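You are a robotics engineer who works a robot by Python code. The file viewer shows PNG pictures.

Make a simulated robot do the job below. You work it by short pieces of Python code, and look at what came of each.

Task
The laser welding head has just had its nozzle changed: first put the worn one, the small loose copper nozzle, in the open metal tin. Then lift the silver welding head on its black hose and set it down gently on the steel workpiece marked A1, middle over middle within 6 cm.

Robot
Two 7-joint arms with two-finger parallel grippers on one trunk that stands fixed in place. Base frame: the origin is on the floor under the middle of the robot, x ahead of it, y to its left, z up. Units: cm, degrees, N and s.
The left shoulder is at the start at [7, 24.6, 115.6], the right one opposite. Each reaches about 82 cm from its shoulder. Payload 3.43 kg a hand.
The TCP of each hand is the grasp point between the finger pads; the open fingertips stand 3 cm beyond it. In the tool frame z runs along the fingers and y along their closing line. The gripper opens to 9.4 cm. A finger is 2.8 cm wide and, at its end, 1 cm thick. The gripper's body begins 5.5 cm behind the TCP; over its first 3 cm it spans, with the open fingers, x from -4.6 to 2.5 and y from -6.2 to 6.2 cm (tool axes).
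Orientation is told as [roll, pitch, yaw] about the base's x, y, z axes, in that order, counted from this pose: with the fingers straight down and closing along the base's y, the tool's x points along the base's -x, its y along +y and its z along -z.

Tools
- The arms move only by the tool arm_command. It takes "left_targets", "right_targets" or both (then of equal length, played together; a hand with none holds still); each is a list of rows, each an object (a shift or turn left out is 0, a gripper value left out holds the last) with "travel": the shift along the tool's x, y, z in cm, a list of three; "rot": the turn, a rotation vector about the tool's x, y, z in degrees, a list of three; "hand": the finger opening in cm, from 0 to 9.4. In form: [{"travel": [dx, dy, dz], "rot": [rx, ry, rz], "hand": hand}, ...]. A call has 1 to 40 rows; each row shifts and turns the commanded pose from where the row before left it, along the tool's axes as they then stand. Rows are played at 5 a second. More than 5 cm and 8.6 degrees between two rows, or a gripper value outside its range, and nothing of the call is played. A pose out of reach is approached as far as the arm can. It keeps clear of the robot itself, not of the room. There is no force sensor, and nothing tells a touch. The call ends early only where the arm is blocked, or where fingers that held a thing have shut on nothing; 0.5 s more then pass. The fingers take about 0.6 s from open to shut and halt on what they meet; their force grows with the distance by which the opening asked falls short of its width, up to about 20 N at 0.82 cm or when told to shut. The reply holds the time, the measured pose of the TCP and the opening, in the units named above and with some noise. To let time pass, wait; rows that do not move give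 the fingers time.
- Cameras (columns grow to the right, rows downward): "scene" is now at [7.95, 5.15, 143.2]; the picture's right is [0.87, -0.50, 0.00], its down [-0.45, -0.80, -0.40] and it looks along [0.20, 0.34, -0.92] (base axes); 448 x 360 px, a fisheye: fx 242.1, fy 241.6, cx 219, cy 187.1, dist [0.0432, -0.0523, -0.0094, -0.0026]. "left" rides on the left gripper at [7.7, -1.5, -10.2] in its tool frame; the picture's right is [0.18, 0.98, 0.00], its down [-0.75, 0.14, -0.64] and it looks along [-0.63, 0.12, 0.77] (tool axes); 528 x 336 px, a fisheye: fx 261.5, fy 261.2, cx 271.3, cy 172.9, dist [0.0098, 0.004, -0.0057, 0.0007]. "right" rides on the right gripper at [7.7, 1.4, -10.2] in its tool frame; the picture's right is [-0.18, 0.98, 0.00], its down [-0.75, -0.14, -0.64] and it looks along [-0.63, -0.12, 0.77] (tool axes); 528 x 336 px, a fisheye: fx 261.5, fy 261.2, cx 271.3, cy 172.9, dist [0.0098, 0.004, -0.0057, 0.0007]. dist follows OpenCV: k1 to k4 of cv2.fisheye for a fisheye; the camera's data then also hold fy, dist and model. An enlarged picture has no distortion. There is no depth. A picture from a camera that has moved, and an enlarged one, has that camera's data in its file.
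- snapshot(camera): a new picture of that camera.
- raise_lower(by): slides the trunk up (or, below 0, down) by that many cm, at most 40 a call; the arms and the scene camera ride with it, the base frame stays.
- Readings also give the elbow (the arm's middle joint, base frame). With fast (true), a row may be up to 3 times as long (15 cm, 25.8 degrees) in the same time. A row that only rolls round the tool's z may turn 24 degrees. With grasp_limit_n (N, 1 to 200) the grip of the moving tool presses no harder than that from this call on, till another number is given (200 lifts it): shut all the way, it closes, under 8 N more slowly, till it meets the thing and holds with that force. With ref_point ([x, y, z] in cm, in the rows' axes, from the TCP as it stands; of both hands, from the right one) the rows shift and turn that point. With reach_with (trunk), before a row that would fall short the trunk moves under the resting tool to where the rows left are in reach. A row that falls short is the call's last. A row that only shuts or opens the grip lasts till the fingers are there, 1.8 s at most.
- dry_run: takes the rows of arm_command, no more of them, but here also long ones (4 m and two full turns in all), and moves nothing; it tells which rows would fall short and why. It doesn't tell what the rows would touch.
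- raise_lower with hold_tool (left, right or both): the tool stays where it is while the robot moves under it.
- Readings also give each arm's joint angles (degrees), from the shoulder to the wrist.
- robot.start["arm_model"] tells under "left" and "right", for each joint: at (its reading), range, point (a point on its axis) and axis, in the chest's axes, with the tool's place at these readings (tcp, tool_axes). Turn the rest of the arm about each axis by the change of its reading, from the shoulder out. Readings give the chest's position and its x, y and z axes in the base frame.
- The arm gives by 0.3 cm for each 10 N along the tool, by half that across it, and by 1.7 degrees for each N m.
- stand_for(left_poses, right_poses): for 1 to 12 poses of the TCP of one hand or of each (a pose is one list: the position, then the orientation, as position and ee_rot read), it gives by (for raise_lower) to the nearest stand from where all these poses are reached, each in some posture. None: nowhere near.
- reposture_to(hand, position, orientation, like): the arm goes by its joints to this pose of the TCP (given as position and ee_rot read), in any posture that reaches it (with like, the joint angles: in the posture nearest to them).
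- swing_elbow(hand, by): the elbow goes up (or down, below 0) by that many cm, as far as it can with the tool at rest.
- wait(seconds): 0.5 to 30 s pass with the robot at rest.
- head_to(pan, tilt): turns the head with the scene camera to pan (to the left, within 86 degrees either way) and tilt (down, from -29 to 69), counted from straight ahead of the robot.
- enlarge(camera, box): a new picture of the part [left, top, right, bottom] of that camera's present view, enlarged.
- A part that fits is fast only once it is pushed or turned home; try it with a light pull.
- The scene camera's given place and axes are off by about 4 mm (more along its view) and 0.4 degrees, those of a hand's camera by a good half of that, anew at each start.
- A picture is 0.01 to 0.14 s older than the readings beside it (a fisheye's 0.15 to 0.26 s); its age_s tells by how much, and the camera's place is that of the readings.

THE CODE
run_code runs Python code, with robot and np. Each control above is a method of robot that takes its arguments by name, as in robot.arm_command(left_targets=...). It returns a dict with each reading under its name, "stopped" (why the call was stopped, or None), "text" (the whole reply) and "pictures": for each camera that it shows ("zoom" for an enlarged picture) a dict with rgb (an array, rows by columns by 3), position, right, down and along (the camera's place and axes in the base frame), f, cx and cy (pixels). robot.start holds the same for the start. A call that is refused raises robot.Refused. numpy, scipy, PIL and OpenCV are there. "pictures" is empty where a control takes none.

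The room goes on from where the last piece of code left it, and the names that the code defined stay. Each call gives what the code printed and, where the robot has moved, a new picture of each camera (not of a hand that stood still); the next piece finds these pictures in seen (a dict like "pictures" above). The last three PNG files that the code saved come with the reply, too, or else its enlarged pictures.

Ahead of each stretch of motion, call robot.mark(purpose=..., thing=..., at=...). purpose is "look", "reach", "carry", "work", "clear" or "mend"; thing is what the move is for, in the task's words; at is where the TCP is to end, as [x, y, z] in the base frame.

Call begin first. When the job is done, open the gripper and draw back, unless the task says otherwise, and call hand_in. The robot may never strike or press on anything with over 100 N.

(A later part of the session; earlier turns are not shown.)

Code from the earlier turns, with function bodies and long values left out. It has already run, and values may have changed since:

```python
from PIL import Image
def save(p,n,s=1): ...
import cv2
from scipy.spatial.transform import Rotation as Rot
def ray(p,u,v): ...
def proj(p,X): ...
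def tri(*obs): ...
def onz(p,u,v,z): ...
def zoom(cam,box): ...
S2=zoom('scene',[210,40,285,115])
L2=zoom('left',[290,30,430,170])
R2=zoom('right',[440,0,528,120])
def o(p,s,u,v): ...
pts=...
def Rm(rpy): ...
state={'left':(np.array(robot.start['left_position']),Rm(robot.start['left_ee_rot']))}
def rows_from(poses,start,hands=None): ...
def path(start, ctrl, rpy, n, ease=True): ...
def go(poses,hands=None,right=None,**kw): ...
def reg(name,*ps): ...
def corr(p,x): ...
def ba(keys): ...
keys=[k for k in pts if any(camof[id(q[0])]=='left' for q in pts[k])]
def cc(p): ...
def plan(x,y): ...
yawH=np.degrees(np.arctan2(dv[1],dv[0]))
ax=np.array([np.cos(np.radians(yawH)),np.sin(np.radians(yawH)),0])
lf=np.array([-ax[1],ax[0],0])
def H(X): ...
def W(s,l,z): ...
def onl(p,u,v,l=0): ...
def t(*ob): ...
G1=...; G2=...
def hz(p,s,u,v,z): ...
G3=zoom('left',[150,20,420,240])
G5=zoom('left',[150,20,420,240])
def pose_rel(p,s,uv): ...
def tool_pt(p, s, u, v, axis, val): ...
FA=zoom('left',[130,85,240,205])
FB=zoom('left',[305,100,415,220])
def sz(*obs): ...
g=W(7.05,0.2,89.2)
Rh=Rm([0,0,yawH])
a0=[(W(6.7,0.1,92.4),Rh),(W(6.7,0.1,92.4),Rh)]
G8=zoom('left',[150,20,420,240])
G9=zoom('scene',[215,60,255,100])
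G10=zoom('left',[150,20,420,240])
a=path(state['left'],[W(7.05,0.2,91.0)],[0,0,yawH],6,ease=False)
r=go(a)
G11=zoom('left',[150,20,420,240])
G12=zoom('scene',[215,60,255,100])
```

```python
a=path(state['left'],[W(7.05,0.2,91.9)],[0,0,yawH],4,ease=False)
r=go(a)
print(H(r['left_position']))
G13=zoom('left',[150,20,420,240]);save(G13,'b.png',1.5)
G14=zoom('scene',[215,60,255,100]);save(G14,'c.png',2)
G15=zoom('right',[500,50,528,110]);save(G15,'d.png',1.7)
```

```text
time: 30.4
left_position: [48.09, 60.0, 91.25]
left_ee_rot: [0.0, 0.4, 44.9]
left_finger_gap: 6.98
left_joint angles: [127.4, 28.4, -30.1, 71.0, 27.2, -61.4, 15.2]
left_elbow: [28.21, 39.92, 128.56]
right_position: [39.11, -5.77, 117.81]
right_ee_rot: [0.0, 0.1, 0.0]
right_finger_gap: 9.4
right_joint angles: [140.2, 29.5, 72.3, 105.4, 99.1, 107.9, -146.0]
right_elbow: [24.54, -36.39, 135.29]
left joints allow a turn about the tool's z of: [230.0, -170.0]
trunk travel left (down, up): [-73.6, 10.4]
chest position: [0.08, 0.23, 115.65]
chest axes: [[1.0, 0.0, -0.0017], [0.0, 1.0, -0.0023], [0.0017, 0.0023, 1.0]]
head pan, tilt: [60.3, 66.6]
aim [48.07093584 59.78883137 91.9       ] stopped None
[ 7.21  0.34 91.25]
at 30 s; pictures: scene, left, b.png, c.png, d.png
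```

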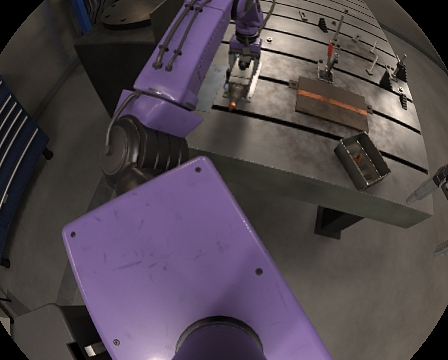

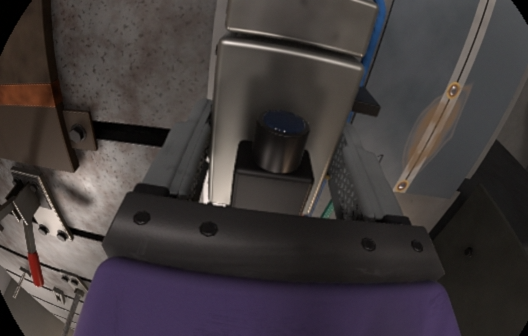

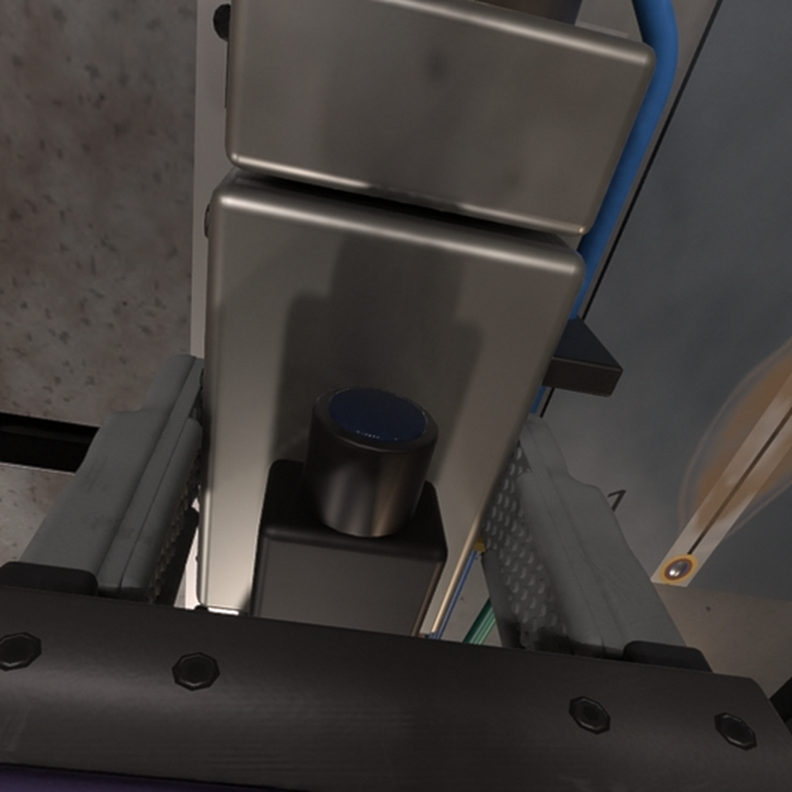

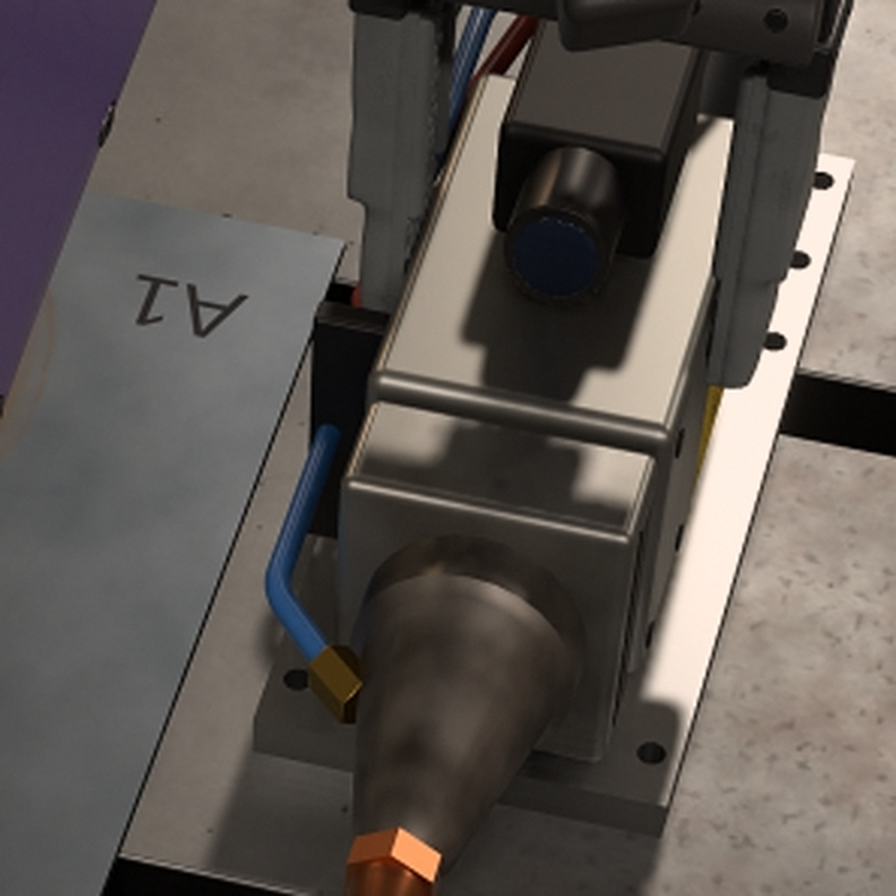

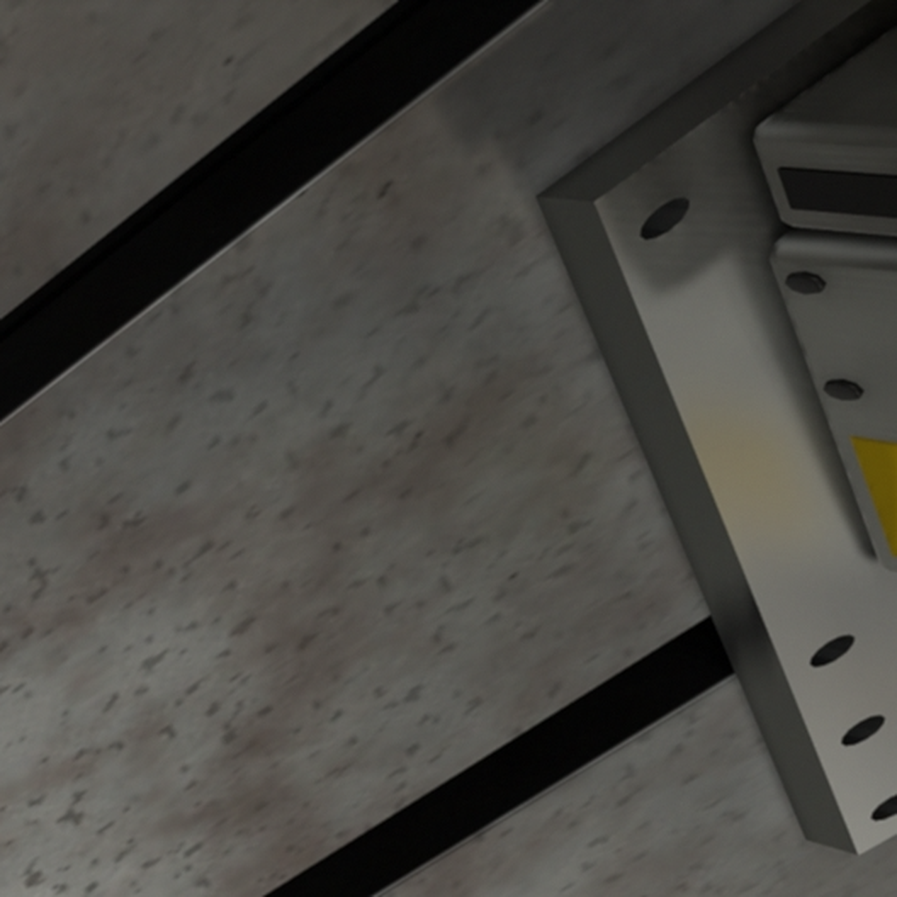

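```python
am=robot.start['arm_model']['left']
def fk(q):
    p=np.array(am['tcp']);R=np.array(am['tool_axes']).T
    for j in range(6,-1,-1):
        a_=np.array(am['axis'][j]);M=Rot.from_rotvec(a_/np.linalg.norm(a_)*np.radians(q[j]-am['at'][j])).as_matrix();c=np.array(am['point'][j])
        p=c+M@(p-c);R=M@R
    return p,R
D=[('free',98.5,[47.8,59.26,98.51],[136.3,24.4,-34.4,73.6,28.8,-68.9,18.1],[0.07,-0.04,115.71],(-.0002,-.0003)),
('closed',89.9,[47.94,59.27,89.88],[126.1,28.4,-29.6,72.1,27.7,-58.8,13.7],[0.11,-0.07,115.71],(-.0006,0)),
('pull1',92.9,[47.7,59.48,92.35],[129.6,27.2,-31.3,73.2,27.4,-61.4,15.1],[0.14,0.2,115.63],(-.0016,-.0021)),
('push',89.2,[48.04,59.66,89.64],[124.5,28.9,-29.1,70.0,27.3,-59.5,14.5],[-0.14,-0.13,115.63],(.0011,.0016)),
('push2',89.3,[48.01,59.7,89.62],[124.6,28.8,-29.2,70.1,27.2,-59.5,14.6],[-0.11,-0.08,115.61],(.0008,.0012)),
('pull2',91,[48.0,59.81,90.58],[126.5,28.8,-29.7,70.6,27.2,-60.7,14.7],[0.19,0.17,115.66],(-.0006,-.001)),
('pull3',91.9,[48.09,60.0,91.25],[127.4,28.4,-30.1,71.0,27.2,-61.4,15.2],[0.08,0.23,115.65],(-.0017,-.0023))]
for n_,za,pm,q,cp,(tx,ty) in D:
    p,R=fk(q);A=np.array([[1,0,-tx],[0,1,-ty],[tx,ty,1]]);pw=A@p+cp
    print(n_,'meas-aim',round(pm[2]-za,2),'meas-fk',(pm-pw).round(2),'fk(chest)+115.7-aim',round(p[2]+115.7-za,2),'tilt',round((tx*48+ty*59),3))
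print(zoom('left',[150,20,420,240])['position'],G13['position'])
big=zoom('right',[505,80,528,125]);save(big,'a.png',2)
Image.fromarray(np.clip(np.array(Image.fromarray(R2['rgb']).crop((270,380,460,528)).resize((1140,888),Image.LANCZOS)).astype(float)*2,0,255).astype(np.uint8)).save('b.png')
```

```text
free meas-aim 0.01 meas-fk [-0.09  0.12 -0.08] fk(chest)+115.7-aim 0.11 tilt -0.027
closed meas-aim -0.02 meas-fk [ 0.01  0.09 -0.14] fk(chest)+115.7-aim 0.14 tilt -0.029
pull1 meas-aim -0.55 meas-fk [-0.09 -0.    0.02] fk(chest)+115.7-aim -0.3 tilt -0.201
push meas-aim 0.44 meas-fk [ 0.09 -0.05 -0.1 ] fk(chest)+115.7-aim 0.46 tilt 0.147
push2 meas-aim 0.32 meas-fk [ 0.07 -0.07 -0.13] fk(chest)+115.7-aim 0.43 tilt 0.109
pull2 meas-aim -0.42 meas-fk [-0.2  -0.14 -0.19] fk(chest)+115.7-aim -0.1 tilt -0.088
pull3 meas-aim -0.65 meas-fk [ 0.05  0.12 -0.02] fk(chest)+115.7-aim -0.36 tilt -0.217
[ 43.73  53.52 101.38] [ 43.73  53.52 101.38]
at 30 s; pictures: a.png, b.png
```

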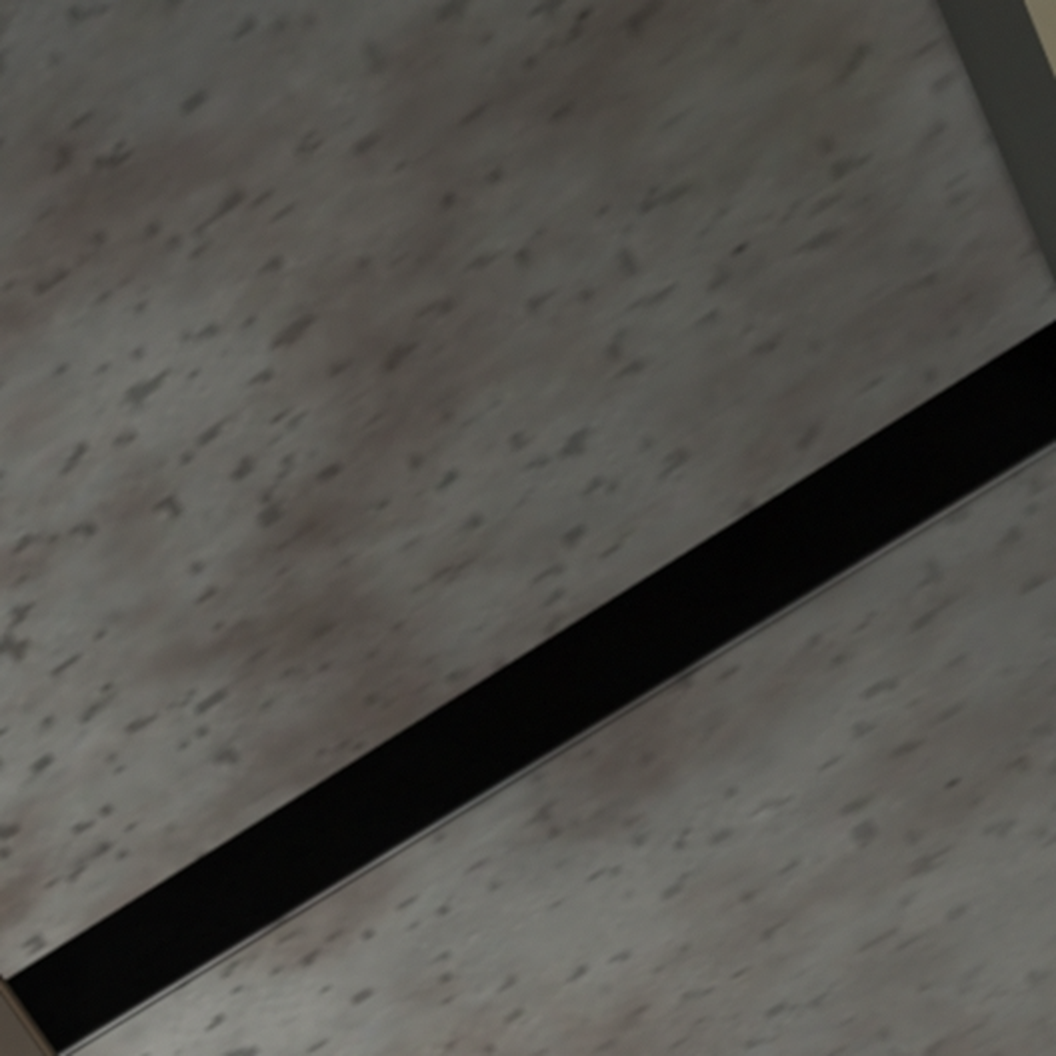

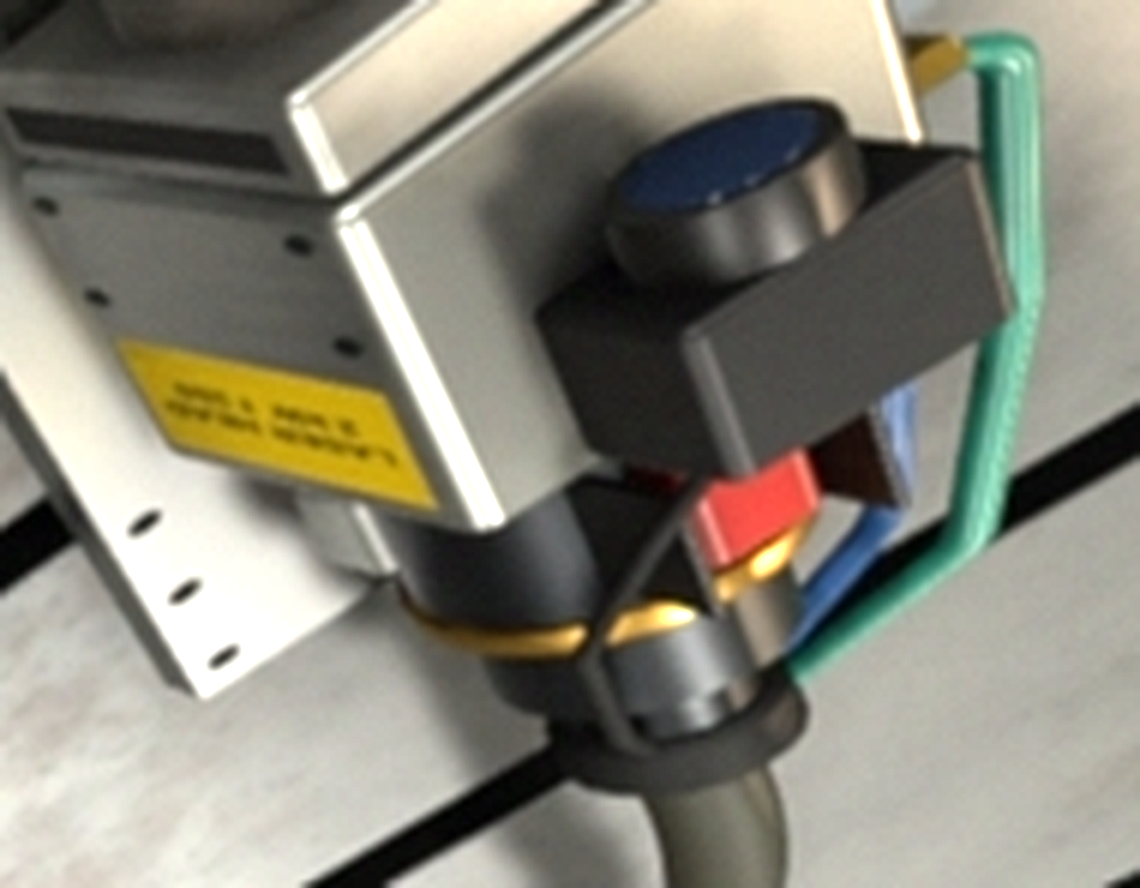

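```python
robot.mark(purpose='mend',thing='silver welding head (firmer grip after the slip)',at=W(7.05,0.2,92.3).round(1).tolist())
a=path(state['left'],[W(7.05,0.2,92.3)],[0,0,yawH],3,ease=False)
r=go([state['left']]+a,hands=[0,0,0,0],grasp_limit_n=60)
print(H(r['left_position']))
G16=zoom('left',[150,20,420,240]);save(G16,'b.png',1.5)
G17=zoom('scene',[215,60,255,100]);save(G17,'c.png',2)
```

```text
time: 31.5
left_position: [48.1, 59.79, 91.59]
left_ee_rot: [0.0, 0.3, 45.0]
left_finger_gap: 6.98
left_joint angles: [128.1, 28.2, -30.4, 71.4, 27.2, -61.6, 15.3]
left_elbow: [28.13, 39.79, 129.04]
right_position: [39.12, -5.77, 117.8]
right_ee_rot: [0.0, 0.1, 0.0]
right_finger_gap: 9.4
right_joint angles: [140.2, 29.5, 72.3, 105.4, 99.1, 107.9, -146.0]
right_elbow: [24.54, -36.39, 135.29]
left joints allow a turn about the tool's z of: [230.0, -170.0]
trunk travel left (down, up): [-73.6, 10.4]
chest position: [0.09, 0.24, 115.65]
chest axes: [[1.0, 0.0001, -0.0017], [-0.0001, 1.0, -0.0024], [0.0017, 0.0024, 1.0]]
head pan, tilt: [60.3, 66.6]
aim [48.07093584 59.78883137 92.3       ] stopped None
[ 7.07  0.18 91.59]
at 31 s; pictures: scene, left, b.png, c.png
```

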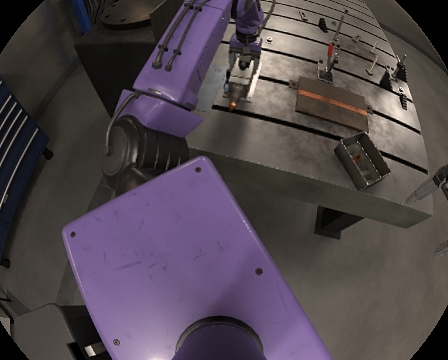

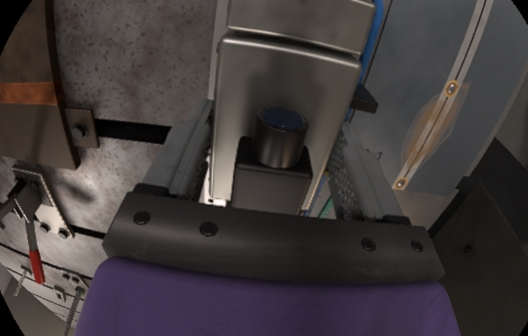

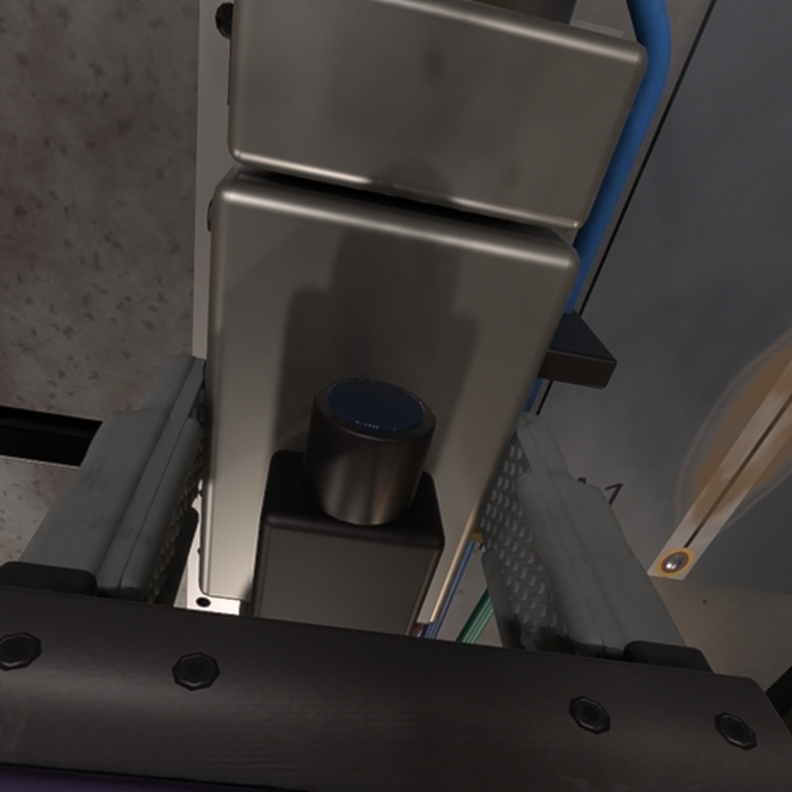

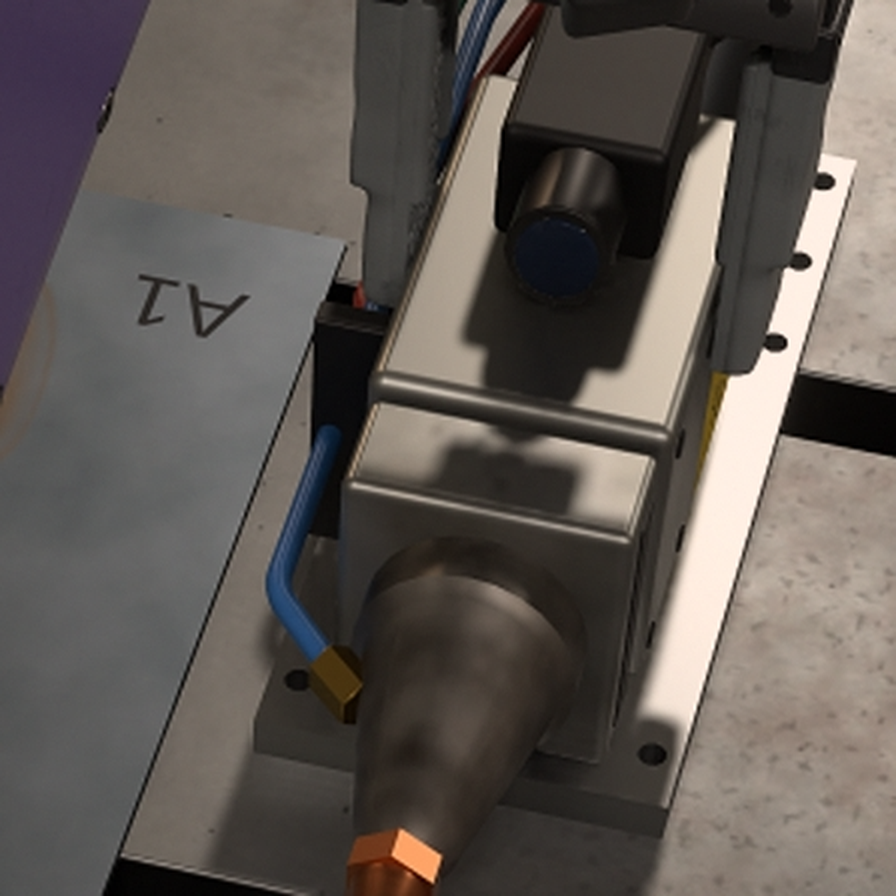

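```python
from scipy.optimize import linprog
def clip(poly,zmax,smin,smax):
    def cl(P_,f):
        out=[]
        for a_,b_ in zip(P_,P_[1:]+P_[:1]):
            fa,fb=f(a_),f(b_)
            if fa>=0: out.append(a_)
            if fa*fb<0: out.append(a_+(b_-a_)*fa/(fa-fb))
        return out
    for f in (lambda p:zmax-p[1],lambda p:p[0]-smin,lambda p:smax-p[0]): poly=cl(poly,f)
    return poly
def cap(cons,com,gdir,N,mu,vax=np.array([0,1.,0])):
    cols=[];sq=[]
    for p,n,side in cons:
        n=np.array(n,float);n/=np.linalg.norm(n);t1=np.cross(n,[.3,.5,.8]);t1/=np.linalg.norm(t1);t2=np.cross(n,t1)
        for a_ in np.linspace(0,2*np.pi,24,endpoint=False):
            f=n+mu*(np.cos(a_)*t1+np.sin(a_)*t2);cols.append(np.r_[f,np.cross(np.array(p)-com,f)]);sq.append(-side*(f@vax))
    A=np.c_[np.array(cols).T,np.r_[gdir,0,0,0]];A=np.r_[A,[np.r_[sq,0]]]
    res=linprog(np.r_[np.zeros(len(sq)),-1],A_eq=A,b_eq=np.r_[np.zeros(6),2*N],bounds=(0,500))
    return round(-res.fun,1) if res.success else None
def config(th,t_,sgn=1,fit=np.array([9.05,88.4])):
    c,s_=np.cos(np.radians(th)),np.sin(np.radians(th));u=np.array([sgn*s_,-c]);n=np.array([sgn*c,s_])
    k=fit-.48*n;c1=k+t_*u;c2=c1-2.7*n
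    poly=clip([c1,c2,c2-8*u,c1-8*u],89.7,2,12.2)
    cons=[((p[0],3.5,p[1]),(0,-1,0),1) for p in poly]+[((p[0],-3.5,p[1]),(0,1,0),-1) for p in poly]
    cons+=[((k[0],3.7,k[1]),(n[0],0,n[1]),1)]
    return cons,c2
for sgn in (1,-1):
  for th in (20,28,33,38,45):
    cons,c2=config(th,.3,sgn)
    print(sgn,th,'low corner',c2.round(2),[[cap(cons,np.array([c,0.1,86.]),np.array([0,0,-1.]),N,mu) for c in (6.5,7.5,8.5,9.5,10.5)] for N,mu in ((20,.4),(10,.8))])
def crop(p,s,box,k):
    im=Image.fromarray(p['rgb']);b=[int(x/s) for x in box];print(b,k)
    return np.clip(np.array(im.crop(b).resize(((b[2]-b[0])*k,(b[3]-b[1])*k),Image.BICUBIC)).astype(float)*1.4,0,255).astype(np.uint8)
Image.fromarray(np.vstack([np.hstack([crop(S2,1,(115,150,175,210),8),crop(L2,1,(260,270,340,350),6)]),np.hstack([crop(R2,1,(405,370,445,410),12),crop(G1,1,(280,255,340,315),8)])])).save('a.png')
```

```text
1 20 low corner [ 6.16 87.03] [[20.0, 22.0, 21.1, 17.3, 13.6], [29.0, 28.4, 25.7, 21.8, 17.5]]
1 28 low corner [ 6.38 86.64] [[21.6, 25.1, 23.7, 18.8, 14.9], [34.1, 33.7, 30.3, 25.0, 19.9]]
1 33 low corner [ 6.55 86.42] [[23.0, 27.3, 25.6, 20.0, 15.8], [38.6, 38.3, 35.0, 27.9, 21.8]]
1 38 low corner [ 6.73 86.21] [[24.7, 29.6, 28.1, 21.5, 17.0], [44.2, 44.2, 40.9, 32.3, 25.0]]
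1 45 low corner [ 7.01 85.94] [[27.6, 34.1, 32.0, 24.3, 19.1], [55.6, 56.6, 52.9, 43.3, 32.0]]
-1 20 low corner [11.94 87.03] [[10.2, 12.7, 16.3, 20.5, 21.8], [14.2, 17.1, 21.2, 25.3, 27.8]]
-1 28 low corner [11.72 86.64] [[11.0, 13.8, 17.6, 22.8, 25.4], [15.7, 19.2, 24.3, 29.6, 32.2]]
-1 33 low corner [11.55 86.42] [[11.5, 14.6, 18.9, 24.7, 27.7], [17.0, 21.0, 26.9, 33.1, 35.5]]
-1 38 low corner [11.37 86.21] [[11.9, 15.3, 20.4, 27.1, 30.1], [18.9, 23.5, 30.5, 37.5, 39.6]]
-1 45 low corner [11.09 85.94] [[12.8, 16.7, 22.8, 30.9, 34.2], [22.2, 28.3, 38.5, 45.3, 47.6]]
[115, 150, 175, 210] 8
[260, 270, 340, 350] 6
[405, 370, 445, 410] 12
[280, 255, 340, 315] 8
at 31 s; pictures: a.png
```

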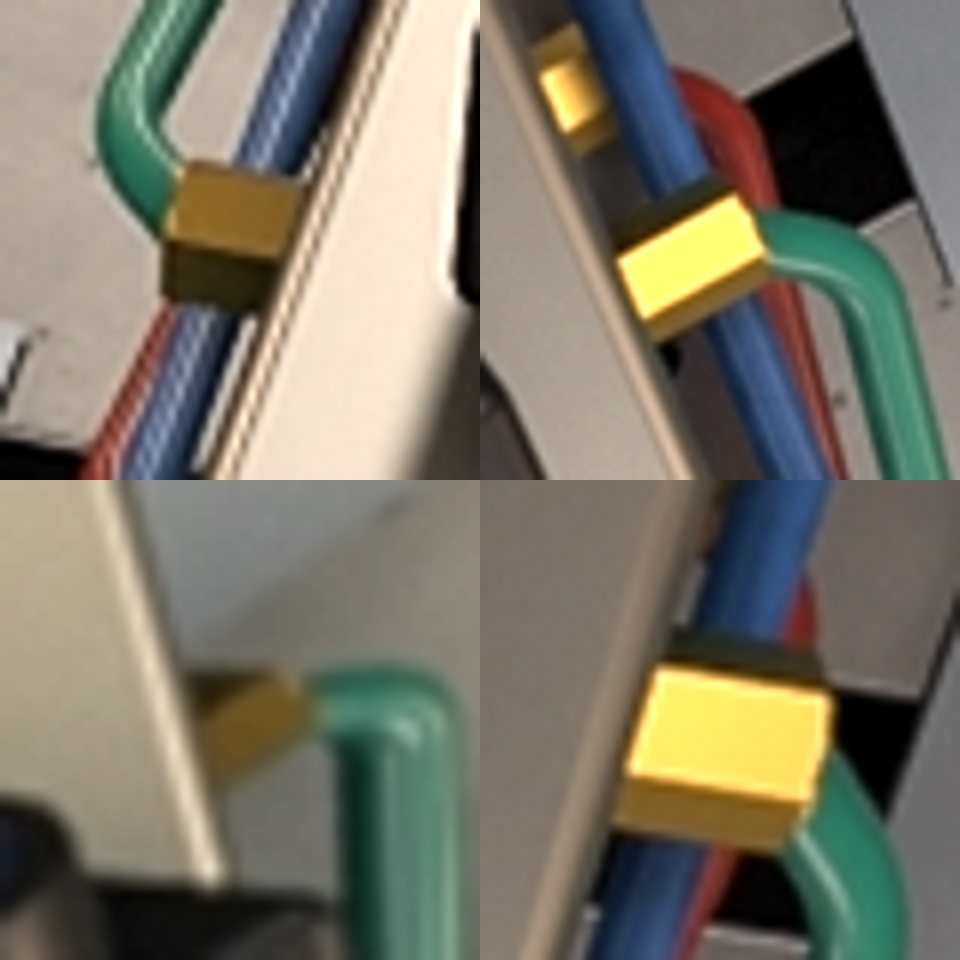

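```python
def cq(p,b,k,u,v): return (p,b[0]+u/k-.5,b[1]+v/k-.5)
fS=lambda u,v:cq(S2,(115,150),8,u,v);fL=lambda u,v:cq(L2,(260,270),6,u-480,v);fG=lambda u,v:cq(G1,(280,255),8,u-480,v-480);fR=lambda u,v:cq(R2,(405,370),12,u,v-480)
pts['fit fu']=[fS(163,237),fL(740,192),fG(833,688),fR(290,670)]
pts['fit top']=[fS(189,160),fL(767,258),fG(818,797)]
pts['fit fl']=[fS(163,300),fL(718,175),fG(820,650)]
pts['br fo']=[o(G1,2,748,361),o(L2,1.7,488,393),o(G2,2,263,467),o(R2,1.7,738,595)]
pts['body top fL'].append(o(G1,2,686,240));pts['body top fR'].append(o(G1,2,323,168))
pts['hole rear right 1'].append(o(G1,2,271,571));pts['cam lens'].append(o(G1,2,481,397));pts['spot far'].append(o(G1,2,899,674))
keys2=keys+['fit fu','fit top','fit fl','br fo']
C,P,s=ba(keys2);print(C.round(2),np.abs(s.fun).max(),s.cost)
for k in ['fit fu','fit top','fit fl','br fo','body top fL','body top fR','body top rL','cam lens','cam top fL','cam top fR','hole rear right 1','spot mid','head tip']: print(k,H(P[k]),t(*pts[k]))
reg('left',G8,G10,G11,G13,G16)
print('bracket rear top',sz(o(G1,2,737,391),o(FB,1.7,476,148),o(G3,2,823,599),o(G8,2,838,580),o(G16,1.5,604,388),o(S2,2,229,423)))
for z_ in (88.2,88.5): print(z_,hz(G1,2,610,546,z_),hz(FB,1.7,160,480,z_),hz(G3,2,665,797,z_+.5),hz(G8,2,672,787,z_+.5))
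save(zoom('left',[305,100,415,220]),'a.png',2)
```

```text
[[ 0.01  0.21 -0.03 -0.07 -0.27 -0.3 ]
 [-0.33 -0.04  0.01  0.04 -0.08  0.11]
 [-0.33 -0.   -0.07 -0.04 -0.12 -0.36]] 2.117937542713345 33.35283469768065
fit fu [ 8.6  4.6 88.5] (array([ 8.6,  4.6, 88.5]), [0.02, 0.02, 0.04, 0.03])
fit top [ 9.1   4.55 88.88] (array([ 9.1 ,  4.55, 88.88]), [0.03, 0.05, 0.04])
fit fl [ 8.73  4.63 87.77] (array([ 8.73,  4.63, 87.77]), [0.02, 0.04, 0.03])
br fo [ 3.84  5.01 89.14] (array([ 3.84,  5.01, 89.14]), [0.04, 0.03, 0.05, 0.03])
body top fL [ 1.89  3.05 89.55] (array([ 1.89,  3.05, 89.55]), [0.02, 0.11, 0.07, 0.09])
body top fR [ 2.02 -3.44 89.54] (array([ 2.02, -3.44, 89.55]), [0.06, 0.11, 0.17, 0.12])
body top rL [12.05  3.12 89.43] (array([12.05,  3.12, 89.43]), [0.01, 0.01])
cam lens [ 4.74 -0.13 91.11] (array([ 4.74, -0.13, 91.11]), [0.01, 0.03, 0.01, 0.02])
cam top fL [ 7.    1.6  92.17] (array([ 7.  ,  1.6 , 92.17]), [0.04, 0.05, 0.01])
cam top fR [ 6.75 -2.02 92.43] (array([ 6.75, -2.02, 92.43]), [0.12, 0.05, 0.08])
hole rear right 1 [13.7  -4.47 82.68] (array([13.7 , -4.47, 82.68]), [0.04, 0.02, 0.02, 0.04])
spot mid [ 2.65 15.84 82.09] (array([ 2.65, 15.84, 82.09]), [0.02, 0.02, 0.01, 0.04])
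head tip [-11.35  -0.15  86.29] (array([-11.35,  -0.15,  86.29]), [0.06, 0.01, 0.05])
bracket rear top (array([ 4.57, 89.02]), array([-0.13, -0.1 ,  0.07,  0.1 ,  0.1 , -0.06]))
88.2 [ 8.5   3.69 88.2 ] [ 8.91  4.22 88.2 ] [ 9.66  4.36 88.7 ] [ 9.71  4.5  88.7 ]
88.5 [ 8.35  3.61 88.5 ] [ 8.7   4.09 88.5 ] [ 9.38  4.2  89.  ] [ 9.43  4.33 89.  ]
at 31 s; pictures: a.png
```

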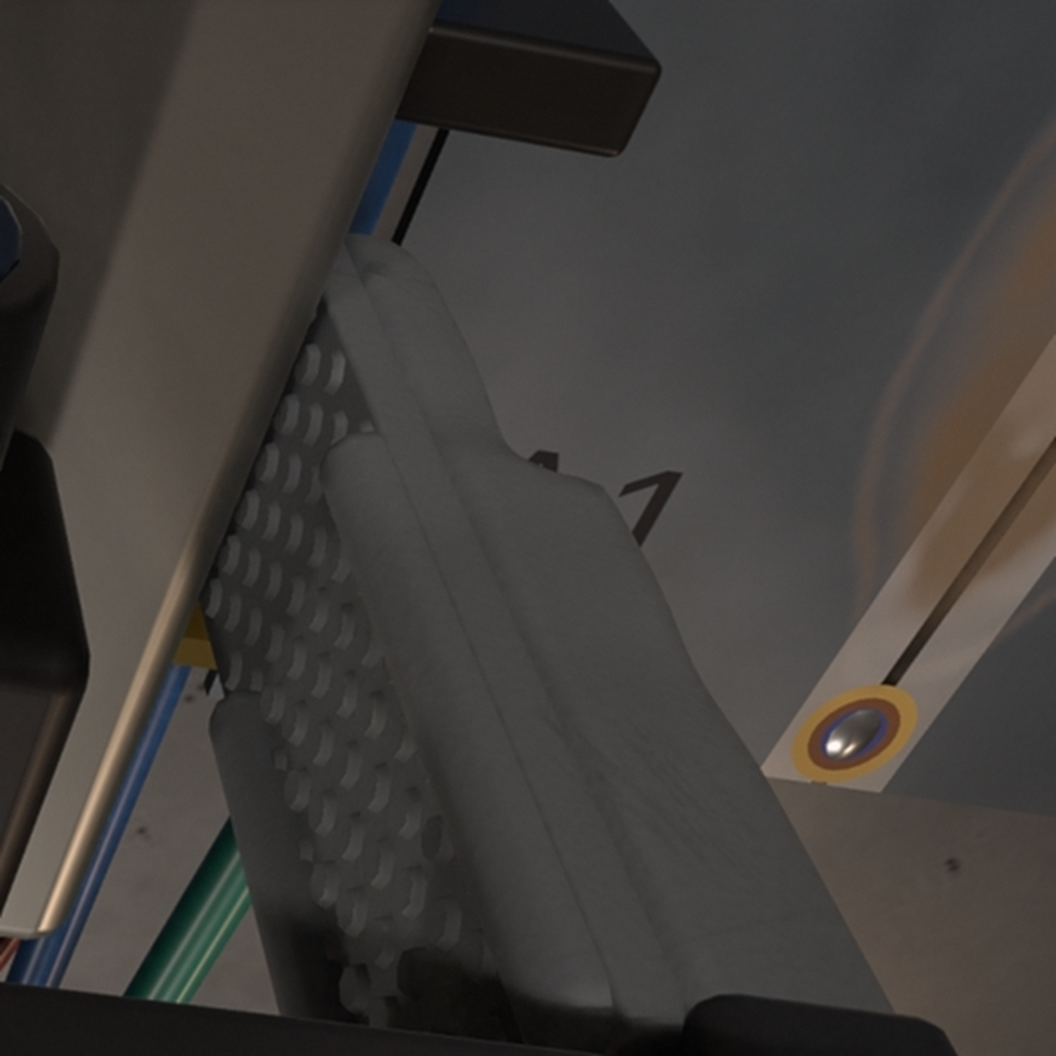

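```python
def Rg(th,ro,yw=0): return Rot.from_rotvec([0,0,np.radians(yw)]).as_matrix()@Rh@Rot.from_rotvec([0,-np.radians(th),0]).as_matrix()@Rot.from_rotvec([np.radians(ro),0,0]).as_matrix()
Rk=Rg(20,5);gap=7.22;lc=0.3
tcp=W(7,lc,90)
def pt(tcp,R,v): return H(tcp+R@np.array(v))
tcp=tcp+lf*(lc+3.5-pt(tcp,Rk,[0,gap/2,3])[1])
tcp[2]+=86.55-pt(tcp,Rk,[1.37,gap/2+.95,3])[2]
tcp=tcp+ax*(8.8-pt(tcp,Rk,[-1.37,gap/2+.5,2.7])[0])
print('tcp',H(tcp))
for n_,v in [('L low',[1.37,gap/2+.95,3]),('L high',[-1.37,gap/2,3]),('L rib',[1.1,gap/2-.24,.45]),('R rib',[1.1,-gap/2+.24,.45]),('R low',[1.37,-gap/2,3]),('L front edge',[1.37,gap/2,.2])]: print(n_,pt(tcp,Rk,v))
hook=tcp.copy()
pre=hook-0.55*ax+np.array([0,0,.25])
from scipy.spatial.transform import Slerp
def lin(start,end,n):
    sl=Slerp([0,1],Rot.from_matrix([start[1],end[1]]))
    return [(start[0]+(end[0]-start[0])*i/n,sl(i/n).as_matrix()) for i in range(1,n+1)]
a0=[(W(7.05,0.25,91.65),Rh)]*2
mid=(pre-1.6*Rk[:,2],Rk)
a=a0+lin(a0[-1],mid,5)+lin(mid,(pre,Rk),3)+lin((pre,Rk),(hook,Rk),2)
print(robot.dry_run(left_targets=rows_from(a,state['left']))['text'])
robot.mark(purpose='mend',thing='silver welding head (slanted grip after the slip)',at=hook.round(1).tolist())
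r=go(a,hands=[None,7.9]+[None]*10,grasp_limit_n=200)
print(H(r['left_position']))
K1=zoom('left',[150,20,420,240]);save(K1,'a.png',1.7)
K2=zoom('scene',[215,60,255,100]);save(K2,'c.png',2)
```

```text
tcp [ 6.47  0.47 90.2 ]
L low [ 6.34  4.75 86.55]
L high [ 8.89  3.8  87.56]
L rib [ 5.69  3.79 89.13]
R rib [ 5.49 -2.93 89.68]
R low [ 6.1  -3.39 87.22]
L front edge [ 5.36  4.05 89.25]
every row is in reach
time: 34.3
left_position: [47.33, 59.29, 90.46]
left_ee_rot: [-4.6, -19.7, 45.4]
left_finger_gap: 7.88
left_joint angles: [138.9, 28.7, -31.7, 93.1, 22.7, -22.1, -6.4]
left_elbow: [25.2, 39.8, 132.81]
right_position: [38.9, -6.2, 117.86]
right_ee_rot: [0.2, 0.0, 0.0]
right_finger_gap: 9.4
right_joint angles: [140.1, 29.5, 72.3, 105.4, 99.1, 107.9, -145.9]
right_elbow: [24.54, -36.39, 135.29]
left joints allow a turn about the tool's z of: [240.0, -210.0]
trunk travel left (down, up): [-73.6, 10.4]
chest position: [-0.19, -0.13, 115.63]
chest axes: [[1.0, 0.0001, 0.0007], [-0.0001, 1.0, 0.0009], [-0.0007, -0.0009, 1.0]]
head pan, tilt: [60.3, 66.6]
aim [47.47022672 59.56872106 90.2       ] stopped None
[ 6.17  0.37 90.46]
at 34 s; pictures: scene, right, left, a.png, c.png
```

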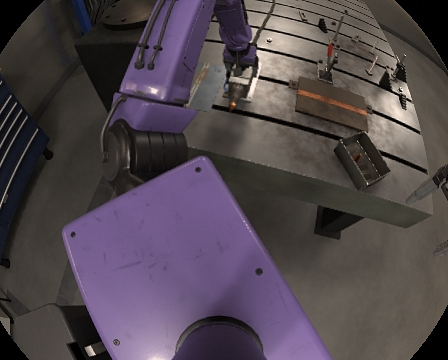

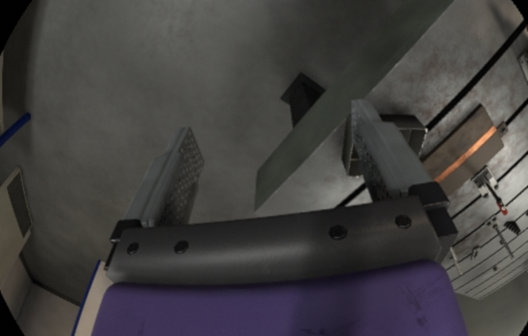

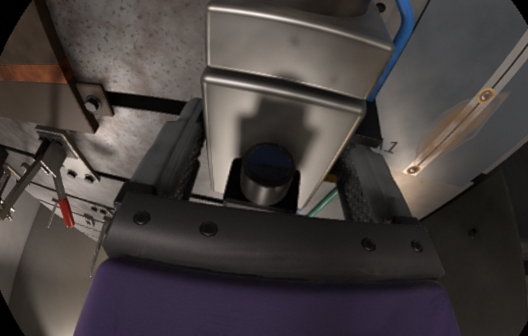

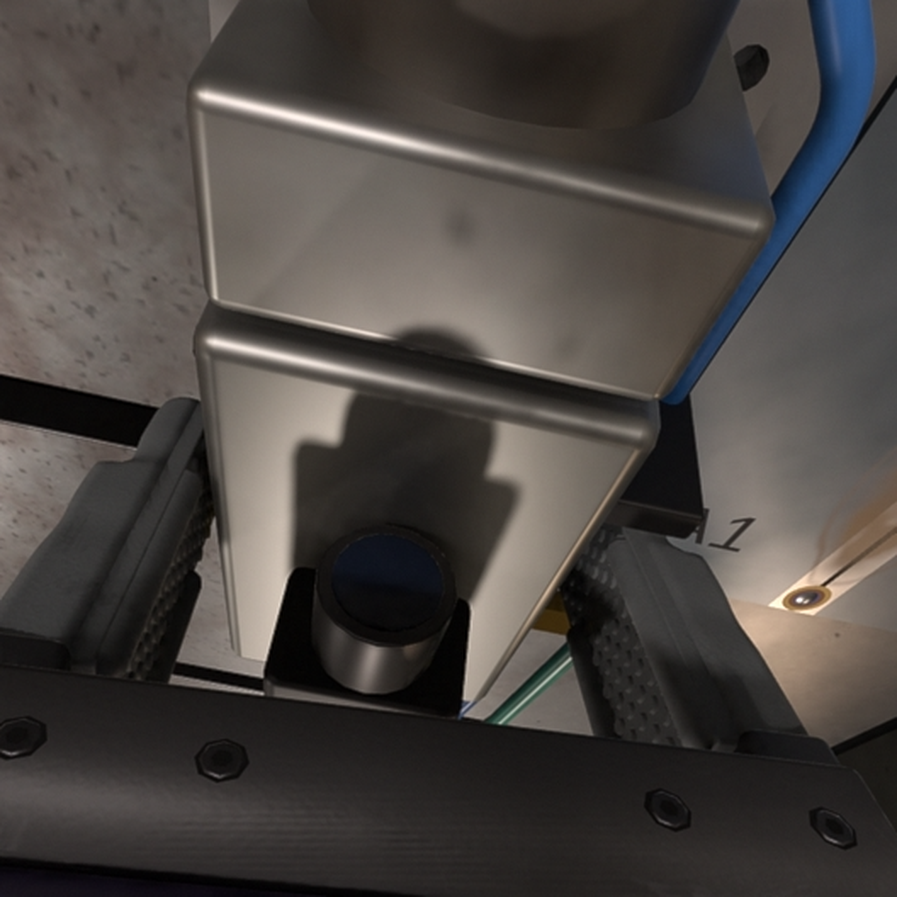

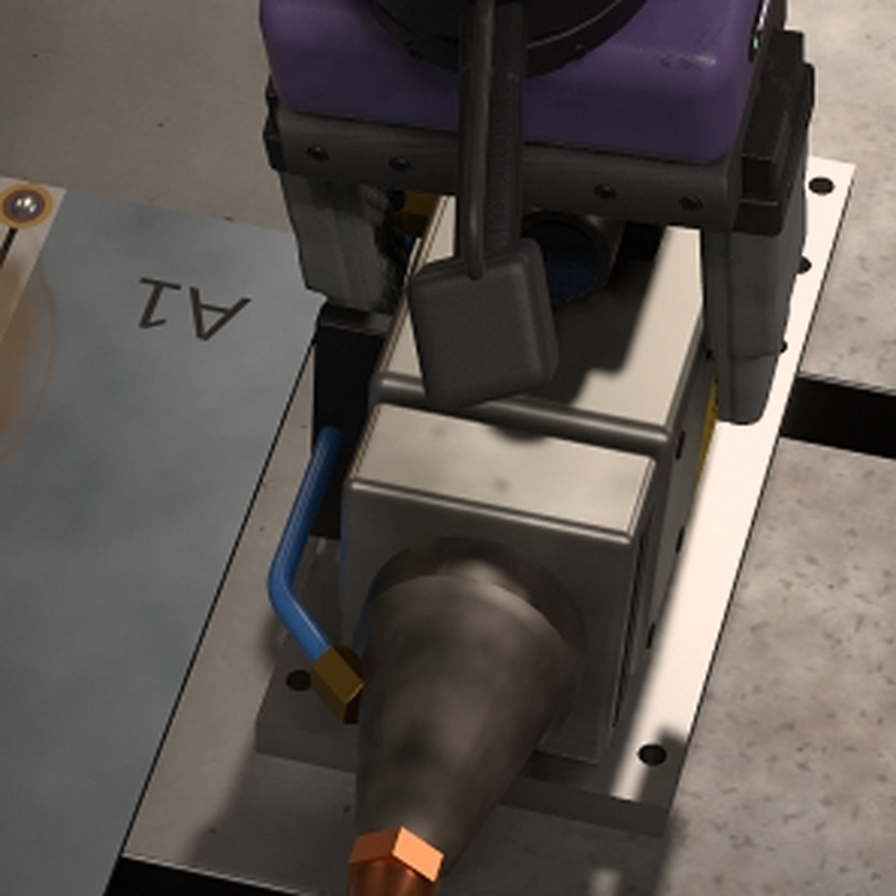

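```python
K3=zoom('left',[315,150,365,200]);reg('left',K3,K1)
im=np.clip(np.array(Image.fromarray(K3['rgb']).resize((1056,1056),Image.LANCZOS)).astype(float)*2.6,0,255).astype(np.uint8).copy()
pm=np.array(r['left_position']);Rmm=Rm(r['left_ee_rot'])
def dot(X,col):
    u=(proj(cc(K3),X)+.5)*2;cv2.circle(im,(int(u[0]),int(u[1])),5,col,-1)
for zz in (3,2.5,2,1): dot(pm+Rmm@np.array([-1.37,4.04,zz]),(255,0,0));print(pt(pm,Rmm,[-1.37,4.04,zz]))
for q in [(8.62,87.82),(8.6,88.5),(9.12,88.85)]:
    for l in (3.8,4.2): dot(W(q[0],l,q[1]),(0,255,0))
Image.fromarray(im).save('a.png')
```

```text
[ 8.56  4.17 87.8 ]
[ 8.39  4.21 88.27]
[ 8.22  4.25 88.74]
[ 7.89  4.33 89.68]
at 34 s; pictures: a.png
```

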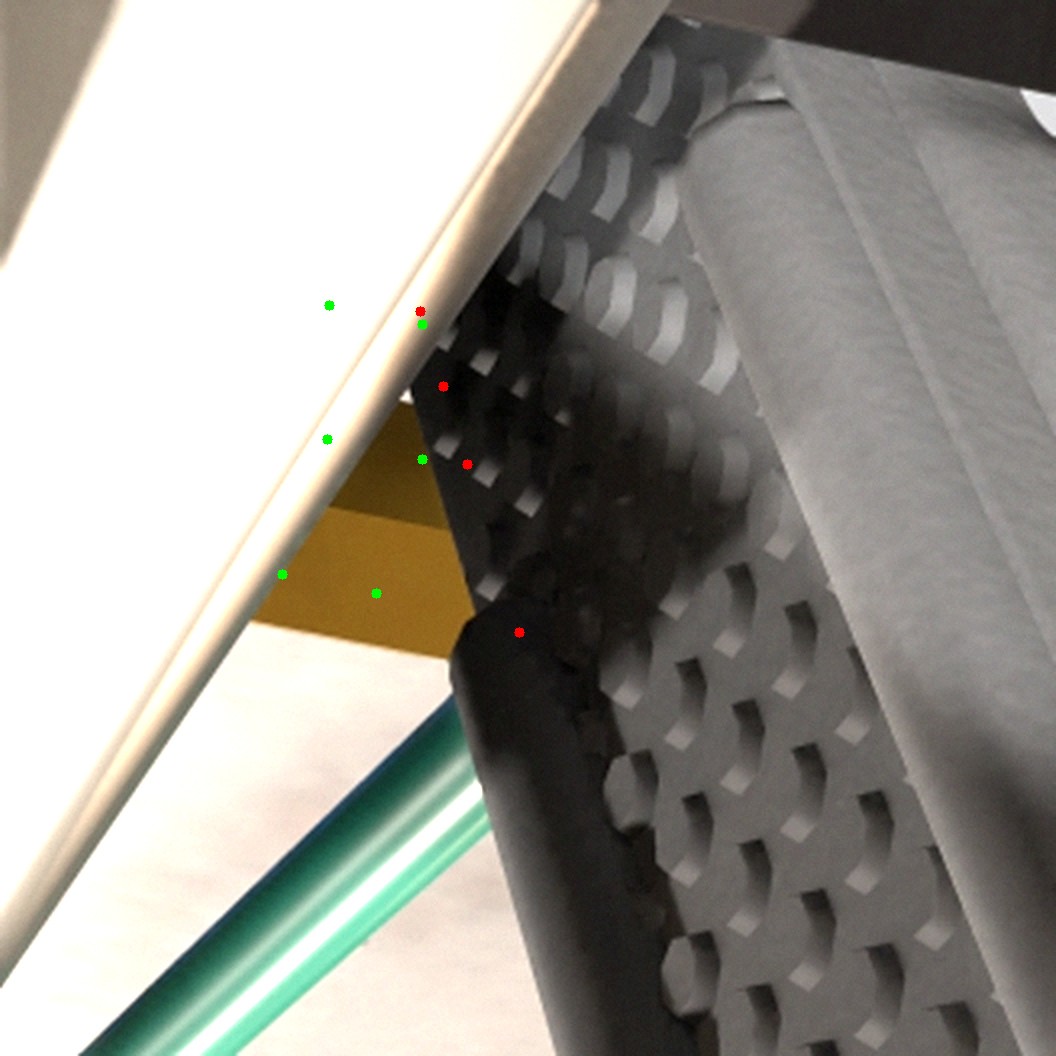

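```python
for CC in (C.copy(),np.zeros((3,6))):
    Cs=C;C=CC
    print('lower',sz(o(FB,1.7,160,480),o(K3,2,410,403)),sz(o(G1,2,610,546),o(K3,2,410,403)))
    print('upper',sz(o(FB,1.7,150,538),o(K3,2,400,519)),sz(o(G1,2,607,558),o(K3,2,400,519)))
    print('top',sz(o(FB,1.7,150,561),o(K3,2,400,650)),sz(o(G1,2,600,584),o(K3,2,400,650)))
    print('bracket',sz(o(K1,1.7,688,536),o(FB,1.7,476,148)),sz(o(K1,1.7,688,536),o(G1,2,737,391)))
    print('cam from pose',pt(pm,Rmm,[7.7,-1.45,-10.2]),H(K3['position']))
    C=Cs
```

```text
lower (array([ 9.17, 87.83]), array([0., 0.])) (array([ 8.42, 88.37]), array([ 0., -0.]))
upper (array([ 9.84, 87.98]), array([-0.,  0.])) (array([ 8.46, 88.9 ]), array([-0.,  0.]))
top (array([ 9.45, 88.89]), array([0., 0.])) (array([ 8.96, 89.19]), array([0., 0.]))
bracket (array([ 4.18, 89.71]), array([0., 0.])) (array([ 4.26, 89.64]), array([-0., -0.]))
cam from pose [-4.54 -0.31 97.55] [-4.48 -0.23 97.45]
lower (array([ 9.18, 87.79]), array([-0., -0.])) (array([ 8.41, 88.34]), array([-0., -0.]))
upper (array([ 9.86, 87.94]), array([-0., -0.])) (array([ 8.45, 88.87]), array([-0., -0.]))
top (array([ 9.47, 88.85]), array([0., 0.])) (array([ 8.96, 89.16]), array([-0., -0.]))
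bracket (array([ 4.15, 89.69]), array([-0., -0.])) (array([ 4.23, 89.62]), array([0., 0.]))
cam from pose [-4.54 -0.31 97.55] [-4.48 -0.23 97.45]
at 34 s; pictures: none, as the robot has not moved
```

```python
h2=hook+0.35*ax+np.array([0,0,.07])
r=go([(h2,Rk)]*3,hands=[None,None,0])
print(H(r['left_position']))
K4=zoom('left',[315,150,365,200]);K5=zoom('scene',[215,60,255,100])
robot.mark(purpose='carry',thing='silver welding head to workpiece A1',at=W(1.0,16.1,90.5).round(1).tolist())
r=go(lin(state['left'],(h2+np.array([0,0,1.3]),Rk),5))
print(H(r['left_position']))
K6=zoom('left',[315,150,365,200]);K7=zoom('scene',[215,60,255,100])
def pair(a,b,n,g=1,k=1.5):
    im=Image.fromarray(np.clip(np.hstack([a['rgb'],b['rgb']]).astype(float)*g,0,255).astype(np.uint8));im.resize((int(im.width*k),int(im.height*k)),Image.LANCZOS).save(n)
pair(K4,K6,'a.png',2.2);pair(K5,K7,'b.png',1,2)
K8=zoom('right',[500,50,528,110]);save(K8,'c.png',1.7)
```

```text
time: 35.8
left_position: [47.46, 59.53, 90.43]
left_ee_rot: [-5.2, -19.7, 45.6]
left_finger_gap: 7.23
left_joint angles: [138.8, 29.4, -31.6, 92.0, 22.8, -23.1, -6.3]
left_elbow: [24.55, 40.47, 132.69]
right_position: [38.9, -6.25, 117.85]
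right_ee_rot: [0.2, 0.0, -0.1]
right_finger_gap: 9.4
right_joint angles: [140.1, 29.5, 72.3, 105.4, 99.1, 107.9, -146.0]
right_elbow: [24.54, -36.39, 135.29]
left joints allow a turn about the tool's z of: [240.0, -210.0]
trunk travel left (down, up): [-73.6, 10.4]
chest position: [-0.18, -0.17, 115.62]
chest axes: [[1.0, 0.0, 0.0007], [0.0, 1.0, 0.0014], [-0.0007, -0.0014, 1.0]]
head pan, tilt: [60.3, 66.6]
aim [47.71734015 59.81658181 90.27      ] stopped None
[ 6.44  0.45 90.43]
time: 37.3
left_position: [47.55, 59.89, 90.61]
left_ee_rot: [-4.8, -19.5, 45.2]
left_finger_gap: 7.22
left_joint angles: [139.2, 28.7, -32.0, 92.4, 22.7, -23.4, -6.1]
left_elbow: [25.23, 39.92, 132.22]
right_position: [39.16, -5.87, 117.85]
right_ee_rot: [0.0, 0.1, 0.0]
right_finger_gap: 9.4
right_joint angles: [140.2, 29.5, 72.3, 105.3, 99.1, 108.0, -146.0]
right_elbow: [24.54, -36.39, 135.29]
left joints allow a turn about the tool's z of: [230.0, -200.0]
trunk travel left (down, up): [-73.6, 10.4]
chest position: [0.18, 0.18, 115.62]
chest axes: [[1.0, 0.0001, -0.0015], [-0.0001, 1.0, -0.002], [0.0015, 0.002, 1.0]]
head pan, tilt: [60.3, 66.6]
aim [47.71734015 59.81658181 91.57      ] stopped None
[ 6.75  0.64 90.61]
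at 37 s; pictures: scene, right, left, a.png, b.png, c.png
```

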